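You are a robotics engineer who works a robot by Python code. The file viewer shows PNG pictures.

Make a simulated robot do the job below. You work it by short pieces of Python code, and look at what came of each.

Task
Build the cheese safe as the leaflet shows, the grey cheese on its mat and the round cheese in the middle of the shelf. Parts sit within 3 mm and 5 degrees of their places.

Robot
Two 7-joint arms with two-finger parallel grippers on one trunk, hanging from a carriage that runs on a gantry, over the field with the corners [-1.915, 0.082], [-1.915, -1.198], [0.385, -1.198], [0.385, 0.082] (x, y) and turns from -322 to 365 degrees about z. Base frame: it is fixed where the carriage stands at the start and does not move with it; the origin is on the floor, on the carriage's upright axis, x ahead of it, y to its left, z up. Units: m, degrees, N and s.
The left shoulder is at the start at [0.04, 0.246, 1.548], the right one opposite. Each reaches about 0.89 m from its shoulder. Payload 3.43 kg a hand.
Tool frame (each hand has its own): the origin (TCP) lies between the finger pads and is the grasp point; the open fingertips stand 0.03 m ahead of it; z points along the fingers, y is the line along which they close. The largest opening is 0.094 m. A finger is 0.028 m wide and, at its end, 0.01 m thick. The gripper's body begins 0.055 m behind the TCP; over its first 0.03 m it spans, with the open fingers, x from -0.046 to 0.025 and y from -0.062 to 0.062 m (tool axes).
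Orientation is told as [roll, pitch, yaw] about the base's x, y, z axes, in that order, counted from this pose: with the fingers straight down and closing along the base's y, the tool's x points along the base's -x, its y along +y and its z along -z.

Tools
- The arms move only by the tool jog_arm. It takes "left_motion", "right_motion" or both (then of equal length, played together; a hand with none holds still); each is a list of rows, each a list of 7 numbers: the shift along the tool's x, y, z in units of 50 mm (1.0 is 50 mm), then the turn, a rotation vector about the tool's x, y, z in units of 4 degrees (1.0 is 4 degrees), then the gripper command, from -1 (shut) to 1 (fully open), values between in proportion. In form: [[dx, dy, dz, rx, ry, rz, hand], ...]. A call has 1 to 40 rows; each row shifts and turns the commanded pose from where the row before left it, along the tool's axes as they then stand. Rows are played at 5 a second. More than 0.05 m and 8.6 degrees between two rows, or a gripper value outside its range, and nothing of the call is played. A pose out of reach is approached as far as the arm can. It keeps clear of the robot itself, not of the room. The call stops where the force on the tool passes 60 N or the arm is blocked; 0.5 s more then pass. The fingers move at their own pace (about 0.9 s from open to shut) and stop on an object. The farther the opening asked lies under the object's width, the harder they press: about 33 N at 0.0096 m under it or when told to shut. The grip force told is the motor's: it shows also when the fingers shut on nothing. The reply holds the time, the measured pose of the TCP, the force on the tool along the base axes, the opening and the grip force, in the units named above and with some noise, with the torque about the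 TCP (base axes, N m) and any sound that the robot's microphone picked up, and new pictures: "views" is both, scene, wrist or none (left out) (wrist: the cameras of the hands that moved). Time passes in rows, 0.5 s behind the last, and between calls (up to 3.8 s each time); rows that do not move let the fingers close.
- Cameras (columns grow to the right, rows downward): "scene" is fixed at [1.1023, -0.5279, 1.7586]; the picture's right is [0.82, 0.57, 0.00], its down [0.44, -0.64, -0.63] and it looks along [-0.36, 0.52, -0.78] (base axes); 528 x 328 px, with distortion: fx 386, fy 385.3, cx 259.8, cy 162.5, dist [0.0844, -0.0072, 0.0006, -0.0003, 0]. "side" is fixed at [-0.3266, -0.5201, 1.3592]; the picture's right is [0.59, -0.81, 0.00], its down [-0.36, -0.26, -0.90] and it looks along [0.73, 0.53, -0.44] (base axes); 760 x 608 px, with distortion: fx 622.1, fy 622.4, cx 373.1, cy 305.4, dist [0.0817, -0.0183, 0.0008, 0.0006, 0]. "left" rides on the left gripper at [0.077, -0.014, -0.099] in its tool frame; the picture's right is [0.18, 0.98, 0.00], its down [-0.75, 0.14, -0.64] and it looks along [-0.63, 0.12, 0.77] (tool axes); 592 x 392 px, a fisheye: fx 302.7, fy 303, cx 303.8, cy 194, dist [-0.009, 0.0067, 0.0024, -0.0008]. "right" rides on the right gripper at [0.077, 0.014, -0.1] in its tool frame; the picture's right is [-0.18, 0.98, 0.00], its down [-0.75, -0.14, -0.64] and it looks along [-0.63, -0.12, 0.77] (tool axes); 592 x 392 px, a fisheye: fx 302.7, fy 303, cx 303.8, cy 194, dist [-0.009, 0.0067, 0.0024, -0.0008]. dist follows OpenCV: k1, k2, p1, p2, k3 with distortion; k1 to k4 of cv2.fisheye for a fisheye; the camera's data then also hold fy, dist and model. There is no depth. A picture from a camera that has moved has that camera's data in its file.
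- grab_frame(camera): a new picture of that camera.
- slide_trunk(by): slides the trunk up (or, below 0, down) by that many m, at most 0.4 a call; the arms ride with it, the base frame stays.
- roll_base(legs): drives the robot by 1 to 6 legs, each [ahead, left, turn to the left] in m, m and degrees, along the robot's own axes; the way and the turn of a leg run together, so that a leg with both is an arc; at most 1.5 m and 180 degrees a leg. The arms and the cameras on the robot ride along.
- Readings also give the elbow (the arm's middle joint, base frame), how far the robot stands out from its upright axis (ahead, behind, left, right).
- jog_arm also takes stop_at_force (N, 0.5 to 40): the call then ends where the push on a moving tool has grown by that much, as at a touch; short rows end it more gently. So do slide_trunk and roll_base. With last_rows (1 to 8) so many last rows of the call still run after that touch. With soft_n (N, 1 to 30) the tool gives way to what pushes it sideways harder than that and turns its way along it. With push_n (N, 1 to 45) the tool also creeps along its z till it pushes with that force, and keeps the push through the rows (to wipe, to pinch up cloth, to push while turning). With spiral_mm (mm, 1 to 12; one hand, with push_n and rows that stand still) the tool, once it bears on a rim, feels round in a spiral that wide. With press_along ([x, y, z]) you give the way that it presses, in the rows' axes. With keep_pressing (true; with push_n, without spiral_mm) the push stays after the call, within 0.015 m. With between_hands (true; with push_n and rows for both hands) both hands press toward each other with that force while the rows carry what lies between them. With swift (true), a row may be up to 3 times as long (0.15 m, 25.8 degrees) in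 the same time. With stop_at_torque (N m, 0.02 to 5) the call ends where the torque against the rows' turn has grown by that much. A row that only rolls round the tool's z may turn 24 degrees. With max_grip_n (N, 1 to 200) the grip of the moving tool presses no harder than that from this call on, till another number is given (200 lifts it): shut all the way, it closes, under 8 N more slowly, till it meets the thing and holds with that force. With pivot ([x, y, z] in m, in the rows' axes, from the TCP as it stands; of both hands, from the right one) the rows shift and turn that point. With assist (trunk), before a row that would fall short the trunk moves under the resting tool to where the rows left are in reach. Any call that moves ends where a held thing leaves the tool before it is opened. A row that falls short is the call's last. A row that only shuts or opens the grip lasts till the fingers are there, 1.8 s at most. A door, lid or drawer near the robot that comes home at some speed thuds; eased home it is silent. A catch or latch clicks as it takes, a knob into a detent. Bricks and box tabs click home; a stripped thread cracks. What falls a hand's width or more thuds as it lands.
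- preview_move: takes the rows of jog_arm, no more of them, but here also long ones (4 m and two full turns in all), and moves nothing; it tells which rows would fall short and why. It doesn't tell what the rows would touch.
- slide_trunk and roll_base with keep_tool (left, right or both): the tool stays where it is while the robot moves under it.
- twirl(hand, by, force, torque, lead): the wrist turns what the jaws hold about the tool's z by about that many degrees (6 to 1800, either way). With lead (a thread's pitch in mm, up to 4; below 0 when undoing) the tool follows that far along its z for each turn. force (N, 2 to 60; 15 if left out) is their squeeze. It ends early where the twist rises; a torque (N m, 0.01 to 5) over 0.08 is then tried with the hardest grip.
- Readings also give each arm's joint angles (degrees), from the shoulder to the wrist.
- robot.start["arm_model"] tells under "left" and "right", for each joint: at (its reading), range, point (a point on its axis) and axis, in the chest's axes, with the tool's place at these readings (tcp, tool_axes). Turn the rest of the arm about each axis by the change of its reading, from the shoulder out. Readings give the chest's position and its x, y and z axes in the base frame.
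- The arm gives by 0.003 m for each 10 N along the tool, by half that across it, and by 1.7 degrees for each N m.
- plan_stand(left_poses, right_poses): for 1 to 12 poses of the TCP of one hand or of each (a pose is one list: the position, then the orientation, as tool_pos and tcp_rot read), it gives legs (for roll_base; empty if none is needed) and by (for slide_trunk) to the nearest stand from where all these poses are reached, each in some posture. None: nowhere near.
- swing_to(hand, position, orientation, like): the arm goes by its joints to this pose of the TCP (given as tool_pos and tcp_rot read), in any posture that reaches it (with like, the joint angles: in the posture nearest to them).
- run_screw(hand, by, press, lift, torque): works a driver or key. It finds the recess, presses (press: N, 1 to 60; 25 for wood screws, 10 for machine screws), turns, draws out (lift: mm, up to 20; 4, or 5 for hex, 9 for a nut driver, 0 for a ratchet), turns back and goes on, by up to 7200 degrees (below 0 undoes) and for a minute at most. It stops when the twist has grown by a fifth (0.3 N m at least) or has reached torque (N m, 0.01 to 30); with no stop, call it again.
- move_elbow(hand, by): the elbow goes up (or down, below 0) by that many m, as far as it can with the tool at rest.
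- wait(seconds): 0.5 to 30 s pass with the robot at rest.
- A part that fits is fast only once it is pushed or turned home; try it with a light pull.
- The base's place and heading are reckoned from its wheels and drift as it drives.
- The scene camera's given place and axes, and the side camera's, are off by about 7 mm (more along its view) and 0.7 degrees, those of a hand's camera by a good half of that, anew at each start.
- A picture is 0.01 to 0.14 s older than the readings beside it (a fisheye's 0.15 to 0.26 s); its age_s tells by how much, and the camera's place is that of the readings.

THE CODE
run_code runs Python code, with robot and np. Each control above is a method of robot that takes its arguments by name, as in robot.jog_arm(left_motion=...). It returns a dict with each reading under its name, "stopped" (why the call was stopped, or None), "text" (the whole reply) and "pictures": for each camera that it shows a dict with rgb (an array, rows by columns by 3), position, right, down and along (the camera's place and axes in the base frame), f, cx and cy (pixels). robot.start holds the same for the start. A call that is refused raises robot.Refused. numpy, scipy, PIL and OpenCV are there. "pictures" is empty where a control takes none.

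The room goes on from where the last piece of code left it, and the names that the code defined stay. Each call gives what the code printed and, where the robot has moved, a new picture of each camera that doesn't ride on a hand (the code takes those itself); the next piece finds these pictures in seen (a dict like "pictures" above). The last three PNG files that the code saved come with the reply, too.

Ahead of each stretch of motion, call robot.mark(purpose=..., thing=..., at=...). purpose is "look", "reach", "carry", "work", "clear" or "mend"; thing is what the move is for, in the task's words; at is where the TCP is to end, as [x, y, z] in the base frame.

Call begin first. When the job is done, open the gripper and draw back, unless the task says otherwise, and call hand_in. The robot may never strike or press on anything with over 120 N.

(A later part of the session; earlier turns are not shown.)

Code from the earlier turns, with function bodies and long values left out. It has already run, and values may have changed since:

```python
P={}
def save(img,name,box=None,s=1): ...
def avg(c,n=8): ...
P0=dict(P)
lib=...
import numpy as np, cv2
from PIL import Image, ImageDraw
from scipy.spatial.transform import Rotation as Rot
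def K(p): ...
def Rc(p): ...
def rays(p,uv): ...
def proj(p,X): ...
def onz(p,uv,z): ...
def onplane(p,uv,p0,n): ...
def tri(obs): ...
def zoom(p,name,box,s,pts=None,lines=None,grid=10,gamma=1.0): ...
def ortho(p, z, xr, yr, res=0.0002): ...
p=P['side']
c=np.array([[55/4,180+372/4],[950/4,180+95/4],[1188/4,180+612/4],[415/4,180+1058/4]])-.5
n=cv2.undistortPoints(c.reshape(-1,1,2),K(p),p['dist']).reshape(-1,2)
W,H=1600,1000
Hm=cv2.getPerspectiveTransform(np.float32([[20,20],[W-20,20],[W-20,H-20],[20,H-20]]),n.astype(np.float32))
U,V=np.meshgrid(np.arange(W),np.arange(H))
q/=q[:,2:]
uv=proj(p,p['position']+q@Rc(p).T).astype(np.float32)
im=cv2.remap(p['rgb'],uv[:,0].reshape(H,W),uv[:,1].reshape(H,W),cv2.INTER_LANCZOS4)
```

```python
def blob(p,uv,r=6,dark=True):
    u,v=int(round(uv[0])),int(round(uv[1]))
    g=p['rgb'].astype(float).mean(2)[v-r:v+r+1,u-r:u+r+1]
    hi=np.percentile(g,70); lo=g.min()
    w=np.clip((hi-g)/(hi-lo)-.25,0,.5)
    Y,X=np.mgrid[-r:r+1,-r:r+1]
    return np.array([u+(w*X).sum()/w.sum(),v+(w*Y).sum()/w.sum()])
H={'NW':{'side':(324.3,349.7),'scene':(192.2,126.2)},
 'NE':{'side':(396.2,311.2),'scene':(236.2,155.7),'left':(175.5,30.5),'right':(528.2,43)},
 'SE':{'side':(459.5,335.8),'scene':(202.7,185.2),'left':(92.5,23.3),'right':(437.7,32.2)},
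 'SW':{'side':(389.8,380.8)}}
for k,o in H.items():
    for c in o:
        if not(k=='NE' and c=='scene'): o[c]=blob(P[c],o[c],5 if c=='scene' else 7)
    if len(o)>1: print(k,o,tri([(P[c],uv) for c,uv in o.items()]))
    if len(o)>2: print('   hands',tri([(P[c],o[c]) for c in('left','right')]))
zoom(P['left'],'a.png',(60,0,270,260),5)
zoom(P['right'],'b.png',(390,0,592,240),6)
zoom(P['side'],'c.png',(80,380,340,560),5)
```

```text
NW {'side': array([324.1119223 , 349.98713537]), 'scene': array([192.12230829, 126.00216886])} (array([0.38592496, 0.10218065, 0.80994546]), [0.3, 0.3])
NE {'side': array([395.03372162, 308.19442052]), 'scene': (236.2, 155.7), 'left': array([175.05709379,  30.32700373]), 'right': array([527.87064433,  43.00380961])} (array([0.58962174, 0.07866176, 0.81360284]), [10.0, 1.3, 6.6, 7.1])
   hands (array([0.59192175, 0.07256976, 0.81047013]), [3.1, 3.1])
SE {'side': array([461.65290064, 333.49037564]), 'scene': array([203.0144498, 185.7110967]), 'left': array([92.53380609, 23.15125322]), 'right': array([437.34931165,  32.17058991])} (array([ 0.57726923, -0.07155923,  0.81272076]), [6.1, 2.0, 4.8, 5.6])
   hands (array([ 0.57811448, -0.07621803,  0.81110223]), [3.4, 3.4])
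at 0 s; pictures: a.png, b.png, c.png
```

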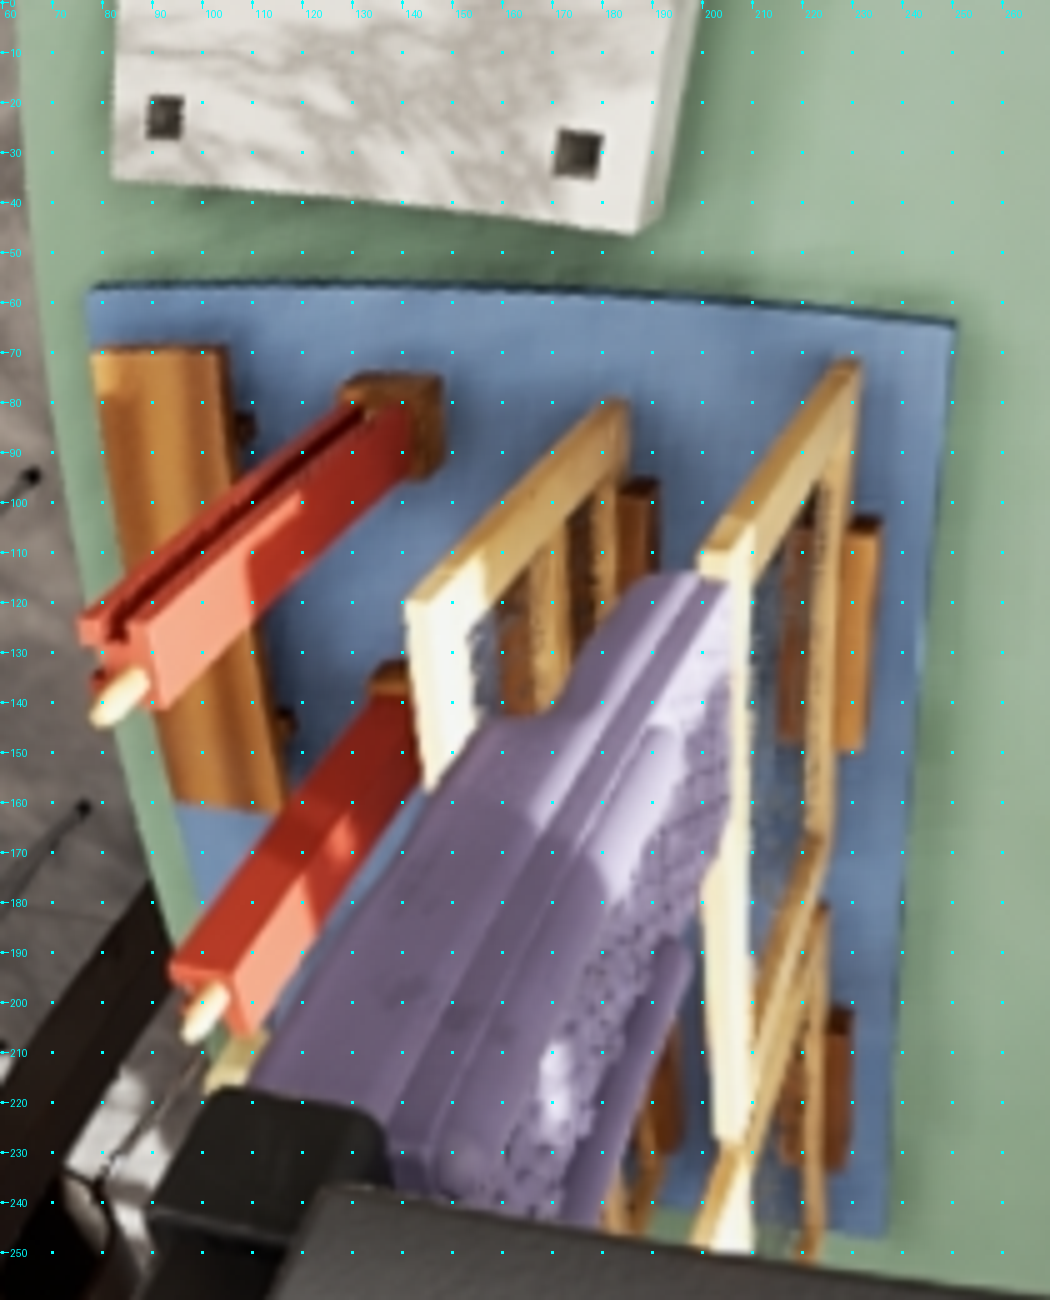

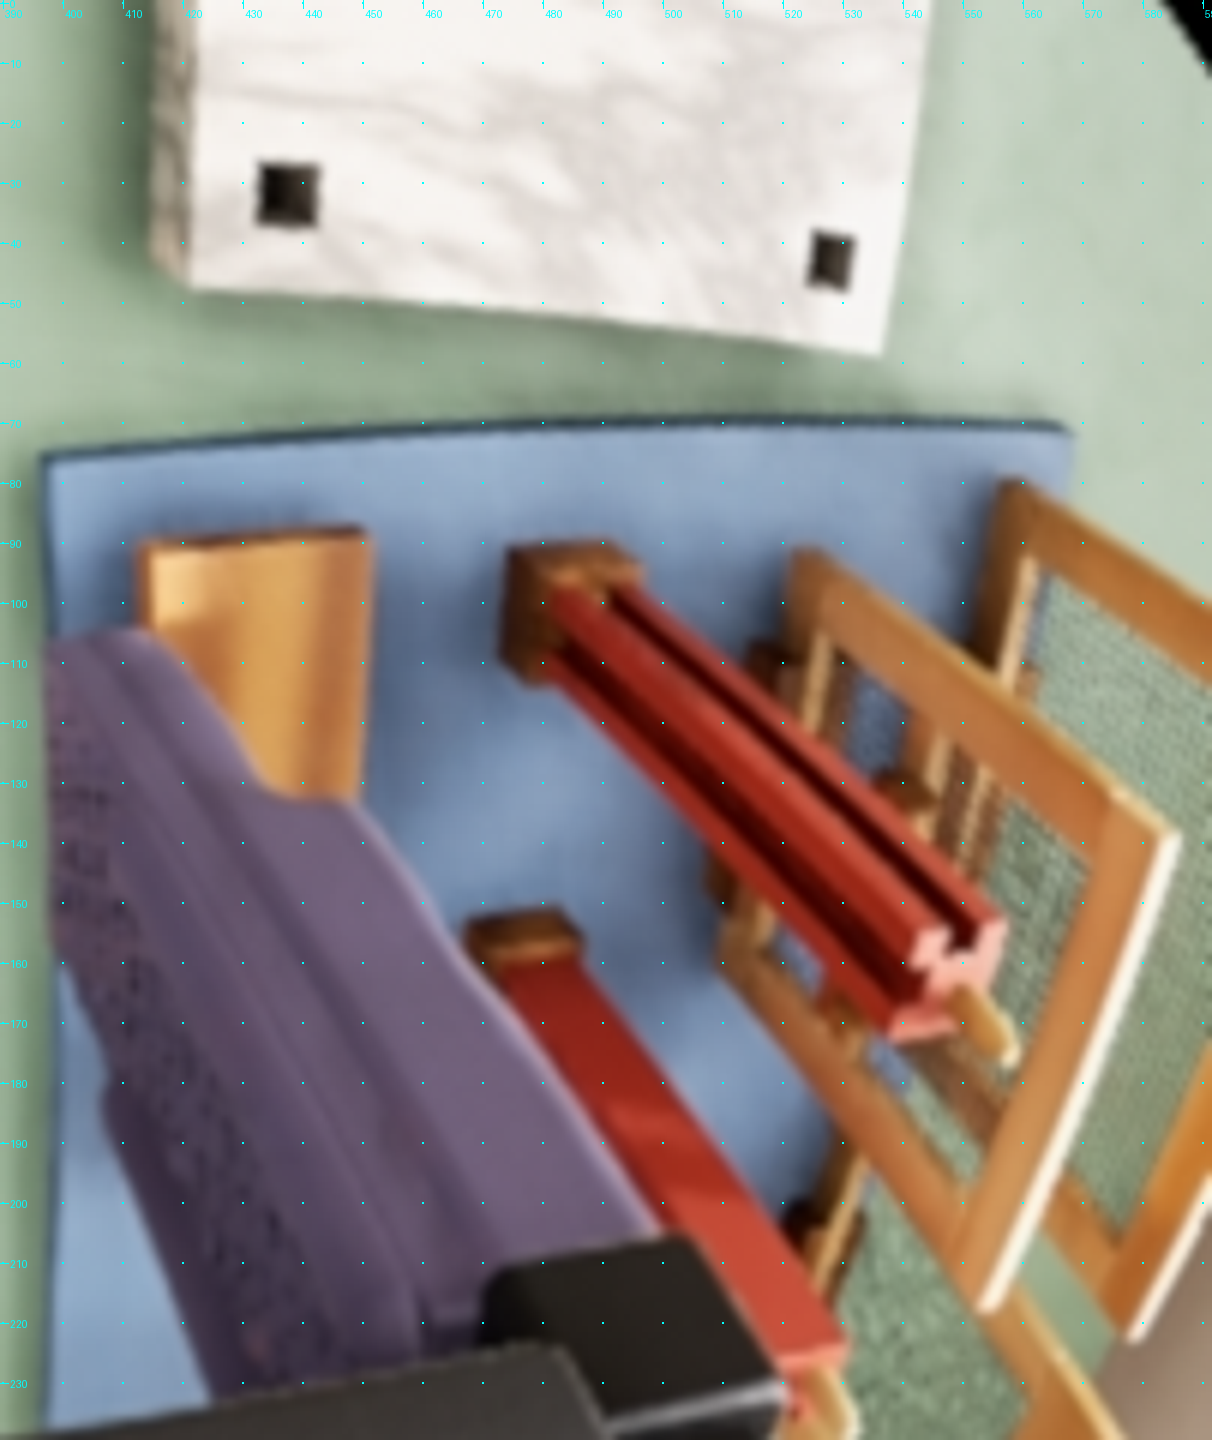

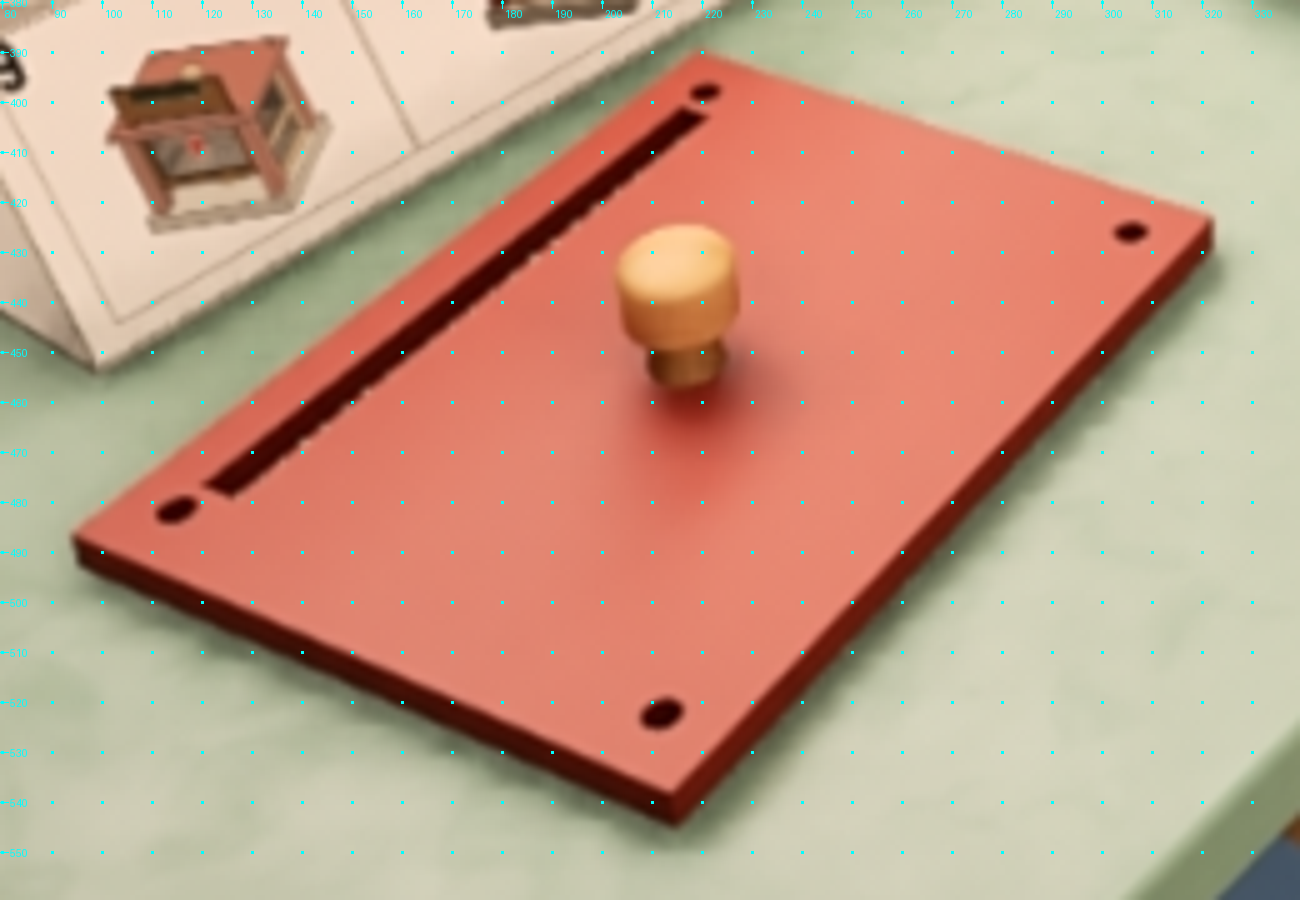

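```python
zoom(P['side'],'a.png',(360,170,590,345),6.5)
zoom(P['scene'],'b.png',(200,110,330,245),10)
zoom(P['scene'],'c.png',(295,130,410,300),8)
```

```text
at 0 s; pictures: a.png, b.png, c.png
```

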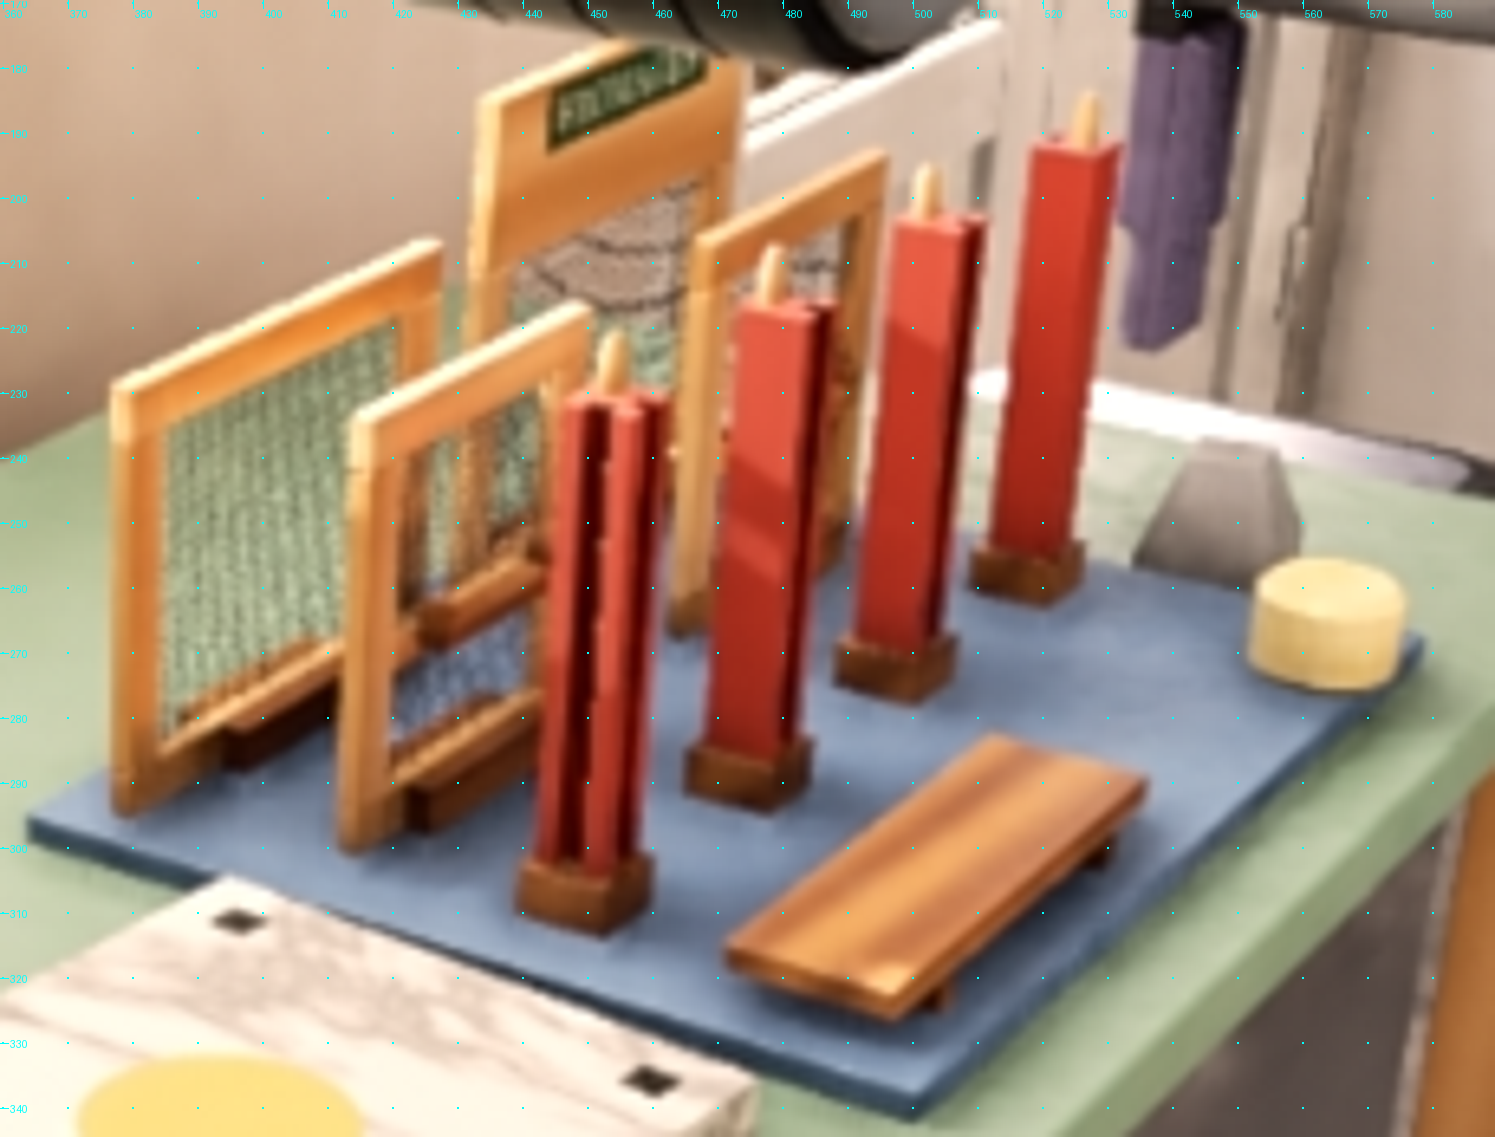

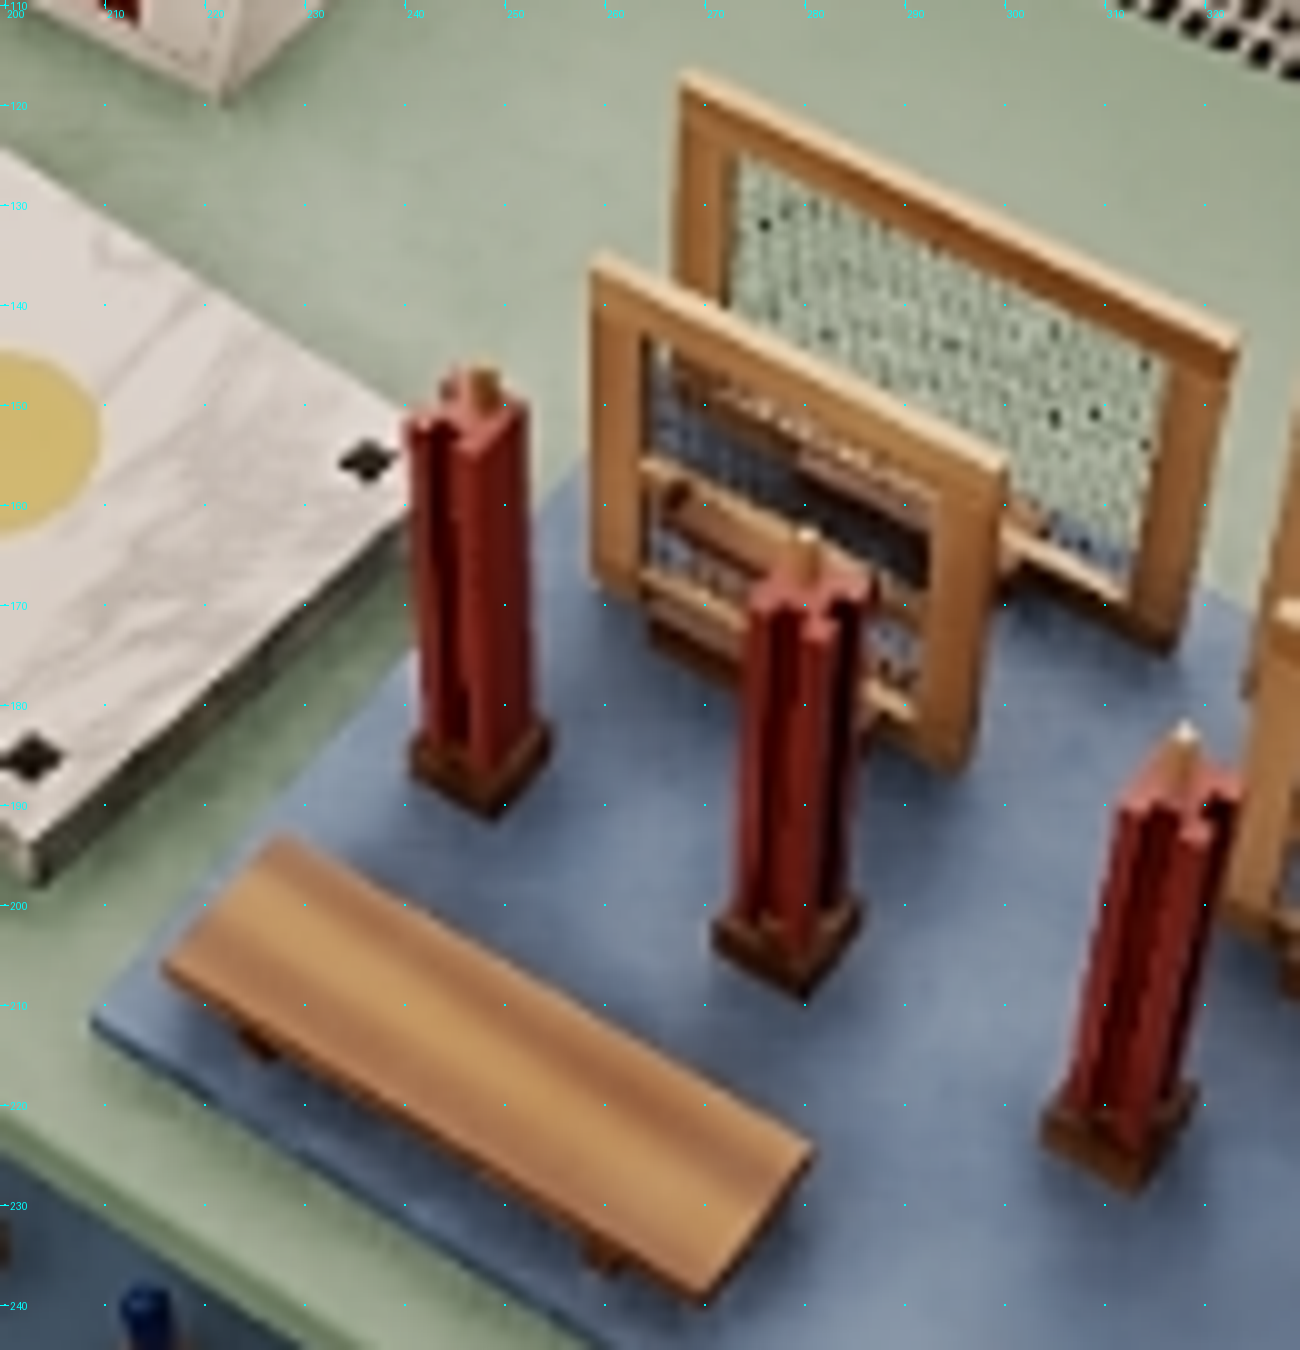

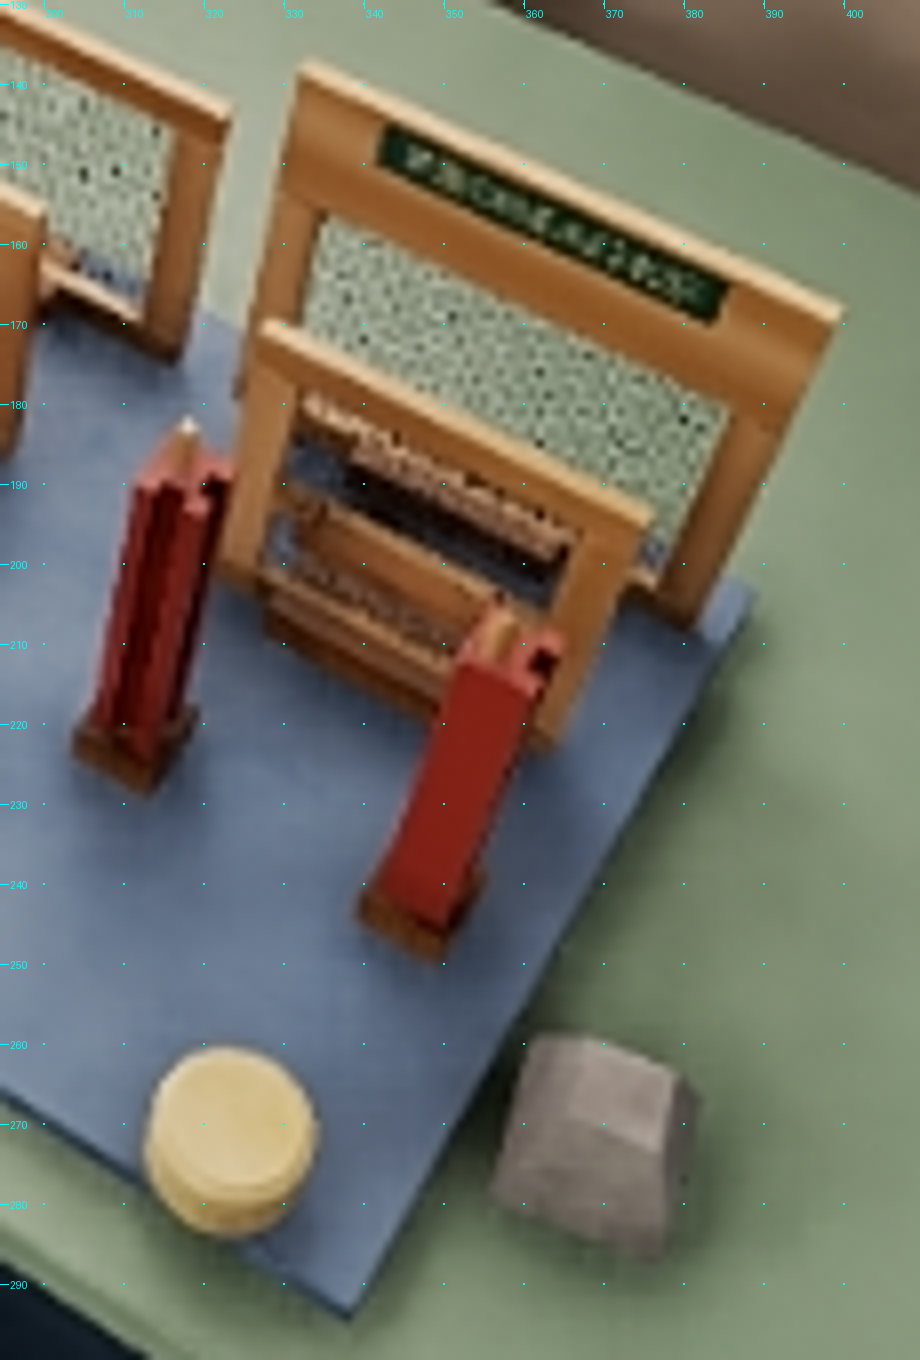

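```python
def Z(box,s): return lambda x,y:(box[0]+x/s-.5,box[1]+y/s-.5)
sa=Z((360,170),6.5); sb=Z((200,110),10); sc=Z((295,130),8); la=Z((60,0),5); ra=Z((390,0),6); s2=Z((290,280),7); c2=Z((150,110),11); s3=Z((80,380),5)
O={
'hNW':{'side':s2(243,491),'scene':c2(469,184)},
'hNE':{'side':s2(747,221.5),'scene':c2(954,508),'left':(175.1,30.3),'right':(527.9,43.0)},
'hSE':{'side':s2(1191,394.5),'scene':c2(585,833),'left':(92.5,23.15),'right':(437.35,32.15)},
'bNW':{'side':s2(117,495),'scene':c2(474,108)},
'bSE':{'side':s2(1311,394),'scene':c2(584,928),'left':la(111,179),'right':ra(190,288)},
'bNE':{'side':s2(738,172),'left':la(637,236),'right':ra(882,356)},
'mat':{'side':s2(727,443),'scene':c2(523,491)},
'tip1':{'side':sa(612,333),'left':la(96,722),'right':ra(1012,1062)},
'tip2':{'side':sa(773,245),'scene':sb(806,535),'left':la(189,1038)},
'tip3':{'side':sa(929,165),'scene':sb(1185,732)},
'tip4':{'side':sa(1090,93),'scene':sc(508,617)},
'backL':{'side':sa(120,387),'scene':sb(687,77),'left':la(713,551)},
'backR':{'side':sa(433,241),'scene':sb(1237,341),'right':ra(1133,1340)},
's1L':{'side':sa(362,417),'scene':sb(595,259),'left':la(417,602),'right':ra(1172,836)},
's1R':{'side':sa(582,306),'scene':sb(1003,464),'right':ra(985,1311)},
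's2L':{'side':sa(703,237),'scene':sc(265,324)},
's2R':{'side':sa(879,151),'scene':sc(650,518)},
'frL':{'side':sa(487,99),'scene':sc(303,66)},
'traySW':{'side':sa(914,1103),'scene':sb(88,1017),'left':la(86,291),'right':ra(42,461)},
'trayNW':{'side':sa(27,820),'left':la(957,326),'right':ra(1073,432)},
'traySE':{'side':sa(1424,640),'scene':sc(351,1312)},
'shSW':{'side':sa(893,1000),'scene':sb(160,962),'left':la(90,353),'right':ra(148,550)},
'shNW':{'side':sa(724,947),'scene':sb(281,831),'left':la(219,350),'right':ra(373,537)},
'shNE':{'side':sa(993,733),'scene':sb(815,1148),'left':la(280,813)},
'shSE':{'side':sa(1149,776),'scene':sb(704,1298)},
}
from scipy.optimize import least_squares
def adj(p,d):
    q=dict(p); R=Rc(p)@Rot.from_rotvec(d[3:]).as_matrix(); q['position']=p['position']+Rc(p)@d[:3]
    q['right'],q['down'],q['along']=R.T; return q
cams=['scene','side','left','right']; names=list(O)
X0=np.array([tri([(P0[c],uv) for c,uv in O[n].items()])[0] for n in names])
def res(x):
    C={c:adj(P0[c],x[6*i:6*i+6]) for i,c in enumerate(cams)}; X=x[24:].reshape(-1,3); r=[]
    for j,n in enumerate(names):
        for c,uv in O[n].items(): r+=list((proj(C[c],X[j])[0]-uv)/.4)
    for i,c in enumerate(cams):
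        k=1 if i<2 else .55
        r+=list(x[6*i:6*i+3]/(.005*k))+list(x[6*i+3:6*i+6]/np.radians(.45*k))
    return np.array(r)
s=least_squares(res,np.r_[np.zeros(24),X0.ravel()],loss='soft_l1',x_scale=.001)
print(np.sqrt(np.mean(s.fun**2)))
C0={c:adj(P0[c],s.x[6*i:6*i+6]) for i,c in enumerate(cams)}
for i,c in enumerate(cams): print(c,np.round(s.x[6*i:6*i+3]*1000,1),np.round(np.degrees(s.x[6*i+3:6*i+6]),2))
np.set_printoptions(precision=4,suppress=True,linewidth=150)
M0=dict(zip(names,s.x[24:].reshape(-1,3)))
for n in names: print(n,M0[n],tri([(C0[c],uv) for c,uv in O[n].items()])[1])
zb=M0['mat'][2]
print('hSW',onz(C0['side'],s2(702,709),zb),'bSW',onz(C0['side'],s2(716,785),zb))
```

```text
0.5129557898687916
scene [-2.1 -2.   1.8] [-0.38 -0.03  0.01]
side [ 4.7 -3.2 -5.6] [-0.14  0.35 -0.03]
left [ 0.6 -1.4  0.2] [0.08 0.09 0.34]
right [0.9 1.2 1.3] [-0.14  0.05  0.09]
hNW [0.3918 0.0924 0.8111] [0.0, 0.0]
hNE [0.5921 0.0745 0.8096] [0.2, 0.7, 0.7, 0.4]
hSE [ 0.5781 -0.0745  0.8092] [0.1, 0.6, 0.5, 0.2]
bNW [0.3721 0.1171 0.811 ] [0.6, 0.6]
bSE [ 0.5975 -0.0985  0.8093] [0.8, 0.2, 0.0, 0.7]
bNE [0.6164 0.0945 0.8098] [0.6, 0.4, 0.6]
mat [0.4845 0.0086 0.81  ] [0.2, 0.2]
tip1 [0.6892 0.0109 0.9829] [0.6, 0.3, 0.4]
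tip2 [0.7904 0.0106 0.9831] [1.0, 1.0, 0.2]
tip3 [0.901  0.0106 0.9823] [0.2, 0.2]
tip4 [1.0115 0.0024 0.9832] [0.1, 0.1]
backL [0.6515 0.161  0.9455] [0.5, 0.6, 0.6]
backR [0.8375 0.1614 0.9453] [0.2, 0.3, 0.2]
s1L [0.6717 0.0861 0.9451] [0.6, 0.3, 0.4, 0.3]
s1R [0.8072 0.0858 0.9454] [0.5, 0.5, 0.3]
s2L [0.8923 0.0863 0.9464] [0.4, 0.4]
s2R [1.0275 0.0865 0.9452] [0.5, 0.5]
frL [0.8617 0.1565 0.9901] [0.2, 0.2]
traySW [ 0.6406 -0.1284  0.7919] [1.1, 0.2, 0.9, 0.8]
trayNW [0.641  0.1908 0.7925] [0.3, 0.4, 0.1]
traySE [ 1.0598 -0.1271  0.7924] [0.3, 0.3]
shSW [ 0.6561 -0.1111  0.8138] [0.7, 0.1, 1.0, 0.4]
shNW [ 0.6572 -0.0554  0.8133] [0.3, 0.2, 0.5, 0.5]
shNE [ 0.8417 -0.0577  0.8161] [0.4, 1.8, 2.0]
shSE [ 0.8437 -0.1108  0.8145] [0.2, 0.2]
hSW [[ 0.3789 -0.0554  0.81  ]] bSW [[ 0.3553 -0.0753  0.81  ]]
at 0 s; pictures: none, as the robot has not moved
```

```python
for i in range(4):
    r=robot.grab_frame(camera='right'); p=r['pictures']['right']; print(p['position'],p['along'],p['right'])
print({k:v for k,v in r.items() if k!='pictures'})
print(repr(p['position'].tolist()))
S,C=C0['side'],C0['scene']
z1=Z((0,180),4); z2=Z((120,0),8)
print('leaf TR',tri([(S,z1(942,35)),(C,z2(997,272))]))
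print('leaf BR',tri([(S,z1(1207,622)),(C,z2(820,958))]))
print('leaf BL',tri([(S,z1(398,1092)),(C,z2(125,603))]))
print('roof NE',tri([(S,s3(697,47)),(C,z2(390,777))]))
for n,q in dict(hNE=(706,92),hSE=(1131,232),hSW=(661,713),hNW=(176,510),cNE=(697,47),cSE=(1215,217),cSW=(673,793),cNW=(71,536),s1=(683,107),s2=(708,117),s3=(231,498),s4=(201,485)).items(): print(n,onz(S,s3(*q),.795))
print('round',tri([(S,sa(1330,588)),(C,sc(232,1116))]))
print('grey top',tri([(S,sa(1238,443)),(C,sc(620,1102))]))
zoom(P['scene'],'a.png',(0,0,528,328),3,grid=20)
zoom(P['side'],'b.png',(0,0,760,608),2,grid=20)
```

```text
[ 0.498  -0.2307  1.1799] [ 0.6311 -0.1187 -0.7666] [ 0.1846  0.9828 -0.0003]
[ 0.498  -0.2307  1.1799] [ 0.6311 -0.1187 -0.7666] [ 0.1846  0.9828 -0.0003]
[ 0.498  -0.2307  1.1799] [ 0.6311 -0.1187 -0.7666] [ 0.1846  0.9828 -0.0003]
[ 0.498  -0.2307  1.1799] [ 0.6311 -0.1187 -0.7666] [ 0.1846  0.9828 -0.0003]
{'stopped': None, 'text': 'taken', 'taken': ''}
[0.498, -0.2307, 1.1799]
leaf TR (array([0.4407, 0.3364, 1.0489]), [2.1, 2.1])
leaf BR (array([0.4394, 0.191 , 0.7882]), [1.6, 1.6])
leaf BL (array([0.0196, 0.1882, 0.7916]), [0.3, 0.3])
roof NE (array([0.2138, 0.1642, 0.7988]), [0.4, 0.4])
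hNE [[0.2018 0.1467 0.795 ]]
hSE [[ 0.2254 -0.0097  0.795 ]]
hSW [[ 0.0199 -0.0411  0.795 ]]
hNW [[-0.0044  0.1152  0.795 ]]
cNE [[0.2173 0.1683 0.795 ]]
cSE [[ 0.2454 -0.0252  0.795 ]]
cSW [[ 0.0051 -0.0623  0.795 ]]
cNW [[-0.025   0.1286  0.795 ]]
s1 [[0.1921 0.1464 0.795 ]]
s2 [[0.1929 0.136  0.795 ]]
s3 [[0.0062 0.1075 0.795 ]]
s4 [[0.0048 0.1182 0.795 ]]
round (array([ 1.003 , -0.1084,  0.8271]), [0.6, 0.6])
grey top (array([ 1.0994, -0.0375,  0.8361]), [0.9, 0.9])
at 0 s; pictures: a.png, b.png
```

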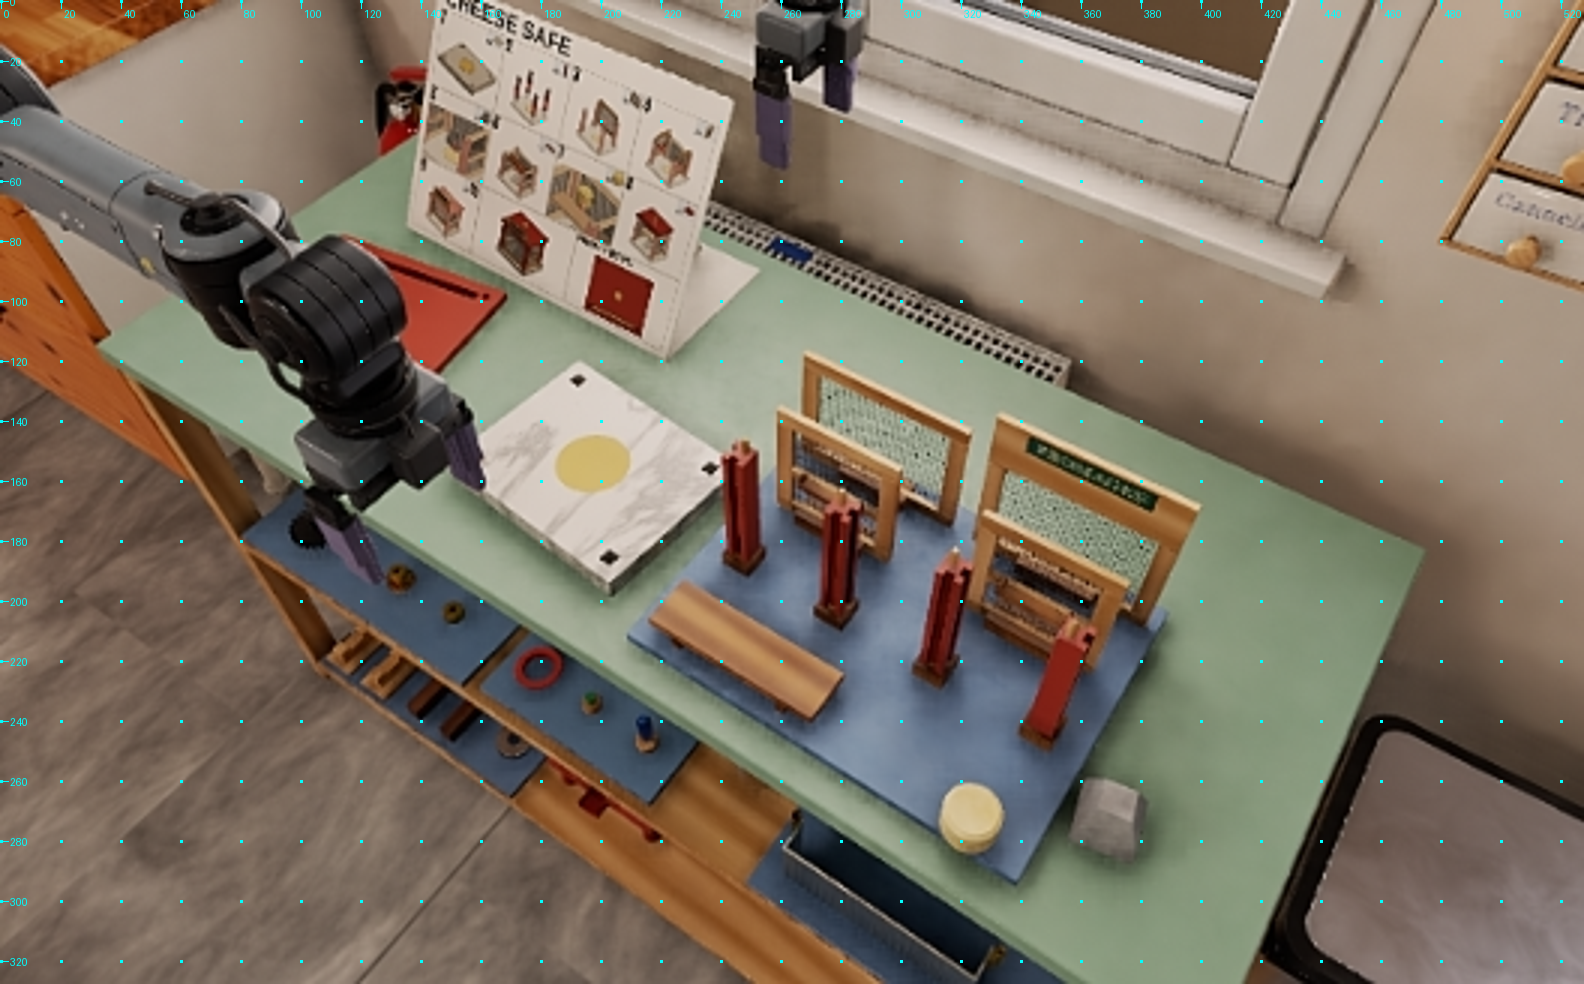

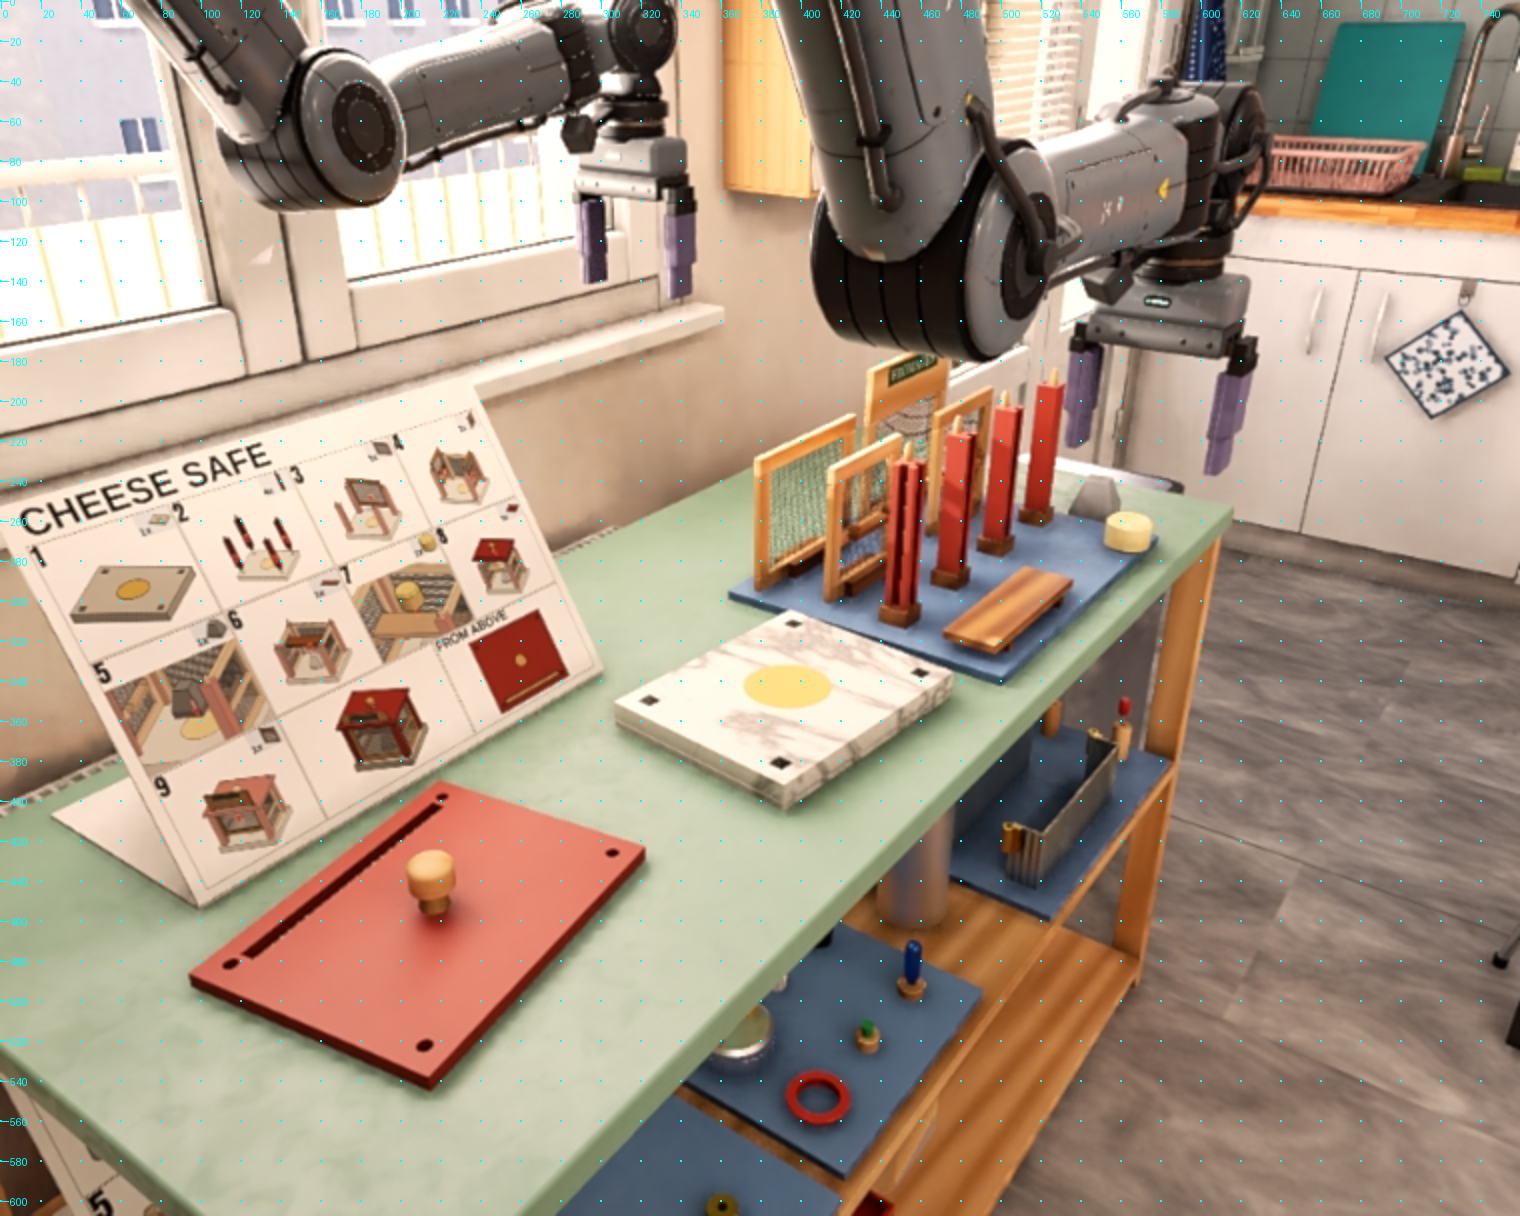

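```python
print('sill',tri([(S,(361.5,154)),(C,(444,94))]))
lib2=r'''
R0=np.diag([-1.,1,-1])
def RT(yaw,roll=0,pitch=0): return Rot.from_euler('xyz',[roll,pitch,yaw],degrees=True).as_matrix()@R0
def rpy(R): return Rot.from_matrix(R@R0.T).as_euler('xyz',degrees=True)
AM=robot.start['arm_model']
def fk(h,q,full=False):
    m=AM[h]; R=np.eye(3); t=np.zeros(3); pts=[]
    for i in range(7):
        a=np.array(m['axis'][i]); a=a/np.linalg.norm(a); p=np.array(m['point'][i]); pts.append(R@p+t)
        Ri=Rot.from_rotvec(a*np.radians(q[i]-m['at'][i])).as_matrix()
        t=R@(p-Ri@p)+t; R=R@Ri
    o=(R@np.array(m['tcp'])+t,R@np.array(m['tool_axes']).T)
    return o+(np.array(pts),) if full else o
'''
exec(lib2)
def ik(h,pos,R,st):
    Rb=Rot.from_euler('z',st[3],degrees=True).as_matrix(); pl=Rb.T@(np.array(pos)-st[:3]); Rl=Rb.T@R
    rg=np.array(AM[h]['range']); q0=np.array(AM['right']['at'])
    def f(q):
        p,Rq=fk(h,q); return np.r_[(p-pl)*1000,Rot.from_matrix(Rq@Rl.T).as_rotvec()*300,(q-q0)[:6]*.003]
    s=least_squares(f,q0,bounds=(rg[:,0]+2,rg[:,1]-2)); return s.x,np.linalg.norm(s.fun[:6])
T=[('p1',[.685,.0065,.945],90),('p4',[1.015,.0065,.945],90),('p4',[1.015,.0065,.945],0),('NW',[.392,.092,.945],85),('SW',[.379,-.055,.945],85),('SEhi',[.578,-.075,1.14],85),('SWhi',[.385,.02,1.14],85),('back',[.745,.16,.94],0),('front',[.955,.16,.98],0),('frhi',[.478,-.066,1.19],-5),('s2',[.96,.086,.94],0),('grey',[1.1,-.0375,.82],90),('shelf',[.75,-.083,.83],0),('mat',[.485,.009,.845],85)]
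for st in ([.385,-.36,1.547,90],[.385,-.36,1.38,90]):
    print(st)
    for n,p,y in T:
        q,e=ik('right',p,RT(y),np.array(st)); print(' ',n,np.round(q),round(e,1))
    for n,p,y in [('roof',[.11,.053,.83],189),('roof2',[.485,.009,1.03],-5)]:
        q,e=ik('left',p,RT(y),np.array(st)); print(' L',n,np.round(q),round(e,1))
    q,e=ik('right',[.11,.053,.83],RT(189),np.array(st)); print(' R roof',np.round(q),round(e,1))
```

```text
sill (array([1.0446, 0.4962, 0.9815]), [2.4, 2.4])
[0.385, -0.36, 1.547, 90]
  p1 [ -9.  -2.   9.  93.   3. -83. -12.] 0.0
  p4 [ 15.  17.  47.  55.   1. -77. -51.] 0.0
  p4 [ 15.  17.  47.  55.   1. -77.  39.] 0.0
  NW [ 14.  -8. -29.  63.  -0. -80.  35.] 0.0
  SW [ -2.   3. -43.  87.  -5. -83.  53.] 0.0
  SEhi [ -21.    4.  -11.  134.   -1. -113.   18.] 0.0
  SWhi [   6.   -4.  -36.  106.    0. -113.   41.] 1.6
  back [ 20.   5.  13.  57.   1. -77.  76.] 0.0
  front [ 35.  22.  27.  31.  -1. -72.  57.] 0.0
  frhi [ -13.    8.  -30.  133.    0. -113.  126.] 36.7
  s2 [ 22.  17.  36.  46.  -1. -74.  52.] 0.0
  grey [ 23.  33.  52.  10.   0. -45. -59.] 58.7
  shelf [-12.  -4.  24.  76.  -4. -63.  69.] 0.0
  mat [  1.  -2. -23.  64.   4. -66.  24.] 0.0
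 L roof [  6.   1.   4.  57.  -0. -63.  95.] 0.0
 L roof2 [ 10. -11. -44.  79.  -9. -94. -42.] 0.0
 R roof [ 26. -21. -63.  31. -18. -49. -19.] 132.1
[0.385, -0.36, 1.38, 90]
  p1 [  -9.   -0.    8.  119.    3. -110.  -11.] 0.0
  p4 [  12.   17.   44.   84.   13. -105.  -58.] 0.0
  p4 [  12.   17.   44.   84.   13. -105.   32.] 0.0
  NW [  13.   -9.  -27.   91.   -6. -107.   39.] 0.0
  SW [  -4.   -1.  -39.  113.   -9. -110.   53.] 0.0
  SEhi [ -17.    4.  -12.  142.    0. -113.   17.] 120.5
  SWhi [   7.   -5.  -36.  120.    0. -113.   41.] 110.0
  back [  18.    5.   11.   86.    4. -105.   74.] 0.0
  front [  30.   19.   27.   68.    8. -103.   50.] 0.0
  frhi [  -9.    5.  -31.  142.    0. -113.  126.] 150.8
  s2 [  18.   15.   34.   79.   10. -103.   44.] 0.0
  grey [ 17.  25.  55.  50.   3. -80. -62.] 0.0
  shelf [-20.  -9.  23. 111.   8. -90.  58.] 0.0
  mat [ -5.   2. -22. 100.  -5. -94.  32.] 0.0
 L roof [ -3.  -0.   4.  95.   2. -92.  93.] 0.0
 L roof2 [  13.  -13.  -45.   98.   -0. -113.  -49.] 26.9
 R roof [ 30. -21. -56.  48. -34. -68.  -7.] 77.5
at 0 s; pictures: none, as the robot has not moved
```

```python
D=np.array([0.38,-0.37]); a=np.radians(-45)
v=np.array([[np.cos(a),-np.sin(a)],[np.sin(a),np.cos(a)]])@D*(np.pi/4)/np.sin(np.pi/4)
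robot.mark(purpose='reach',thing='posts of the cheese safe',at=[0.626,0.205,1.079])
r=robot.roll_base(legs=[[float(v[0]),float(v[1]),90]])
print(r['text']); last=r
V={}
V['r1']=avg('right',4); V['l1']=avg('left',4)
for k in('r1','l1'): print({a:b for a,b in V[k].items() if a in('position','right','down','along')})
zoom(V['r1'],'a.png',(0,0,592,392),2.5,grid=20)
zoom(V['l1'],'b.png',(0,0,592,392),2.5,grid=20)
```

```text
clock: 4.3
left_tool_pos: [0.1069, 0.2211, 1.1375]
left_tcp_rot: [0.0, 0.0, 91.2]
left_ft_force: [0.3, 0.0, -0.6]
left_wrist_torque: [0.01, -0.01, -0.01]
left_opening: 0.0938
left_grip_force: 0.1
left_joint angles: [30.3, -2.3, 10.8, 74.3, -28.6, -105.6, 19.4]
left_elbow: [0.1379, -0.1294, 1.2711]
right_tool_pos: [0.6109, 0.2208, 1.0795]
right_tcp_rot: [0.0, 0.0, 91.1]
right_ft_force: [-0.8, 0.9, -0.5]
right_wrist_torque: [-0.02, 0.02, 0.0]
right_opening: 0.0941
right_grip_force: 0.1
right_joint angles: [25.2, 0.0, -0.3, 72.0, 1.0, -97.3, -0.8]
right_elbow: [0.6204, -0.1409, 1.2549]
trunk travel left (down, up): [-0.781, 0.0]
robot x, y, heading: [0.3771, -0.3605, 91.2]
stands out: [0.636, 0.094, 0.335, 0.308]
chest position: [0.3782, -0.3601, 1.5477]
chest axes: [[-0.0217, 0.9998, 0.0], [-0.9998, -0.0217, 0.0001], [0.0001, 0.0, 1.0]]
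cut short: leg 1
{'position': array([0.5977, 0.1424, 1.1789]), 'right': array([-0.9868,  0.1619, -0.0011]), 'down': array([0.1235, 0.7571, 0.6414]), 'along': array([ 0.1046,  0.6329, -0.7671])}
{'position': array([0.1218, 0.1435, 1.2393]), 'right': array([-0.9786, -0.2057, -0.0009]), 'down': array([-0.1581,  0.7496,  0.6428]), 'along': array([-0.1315,  0.6292, -0.7661])}
at 4 s; pictures: scene, side, a.png, b.png
```

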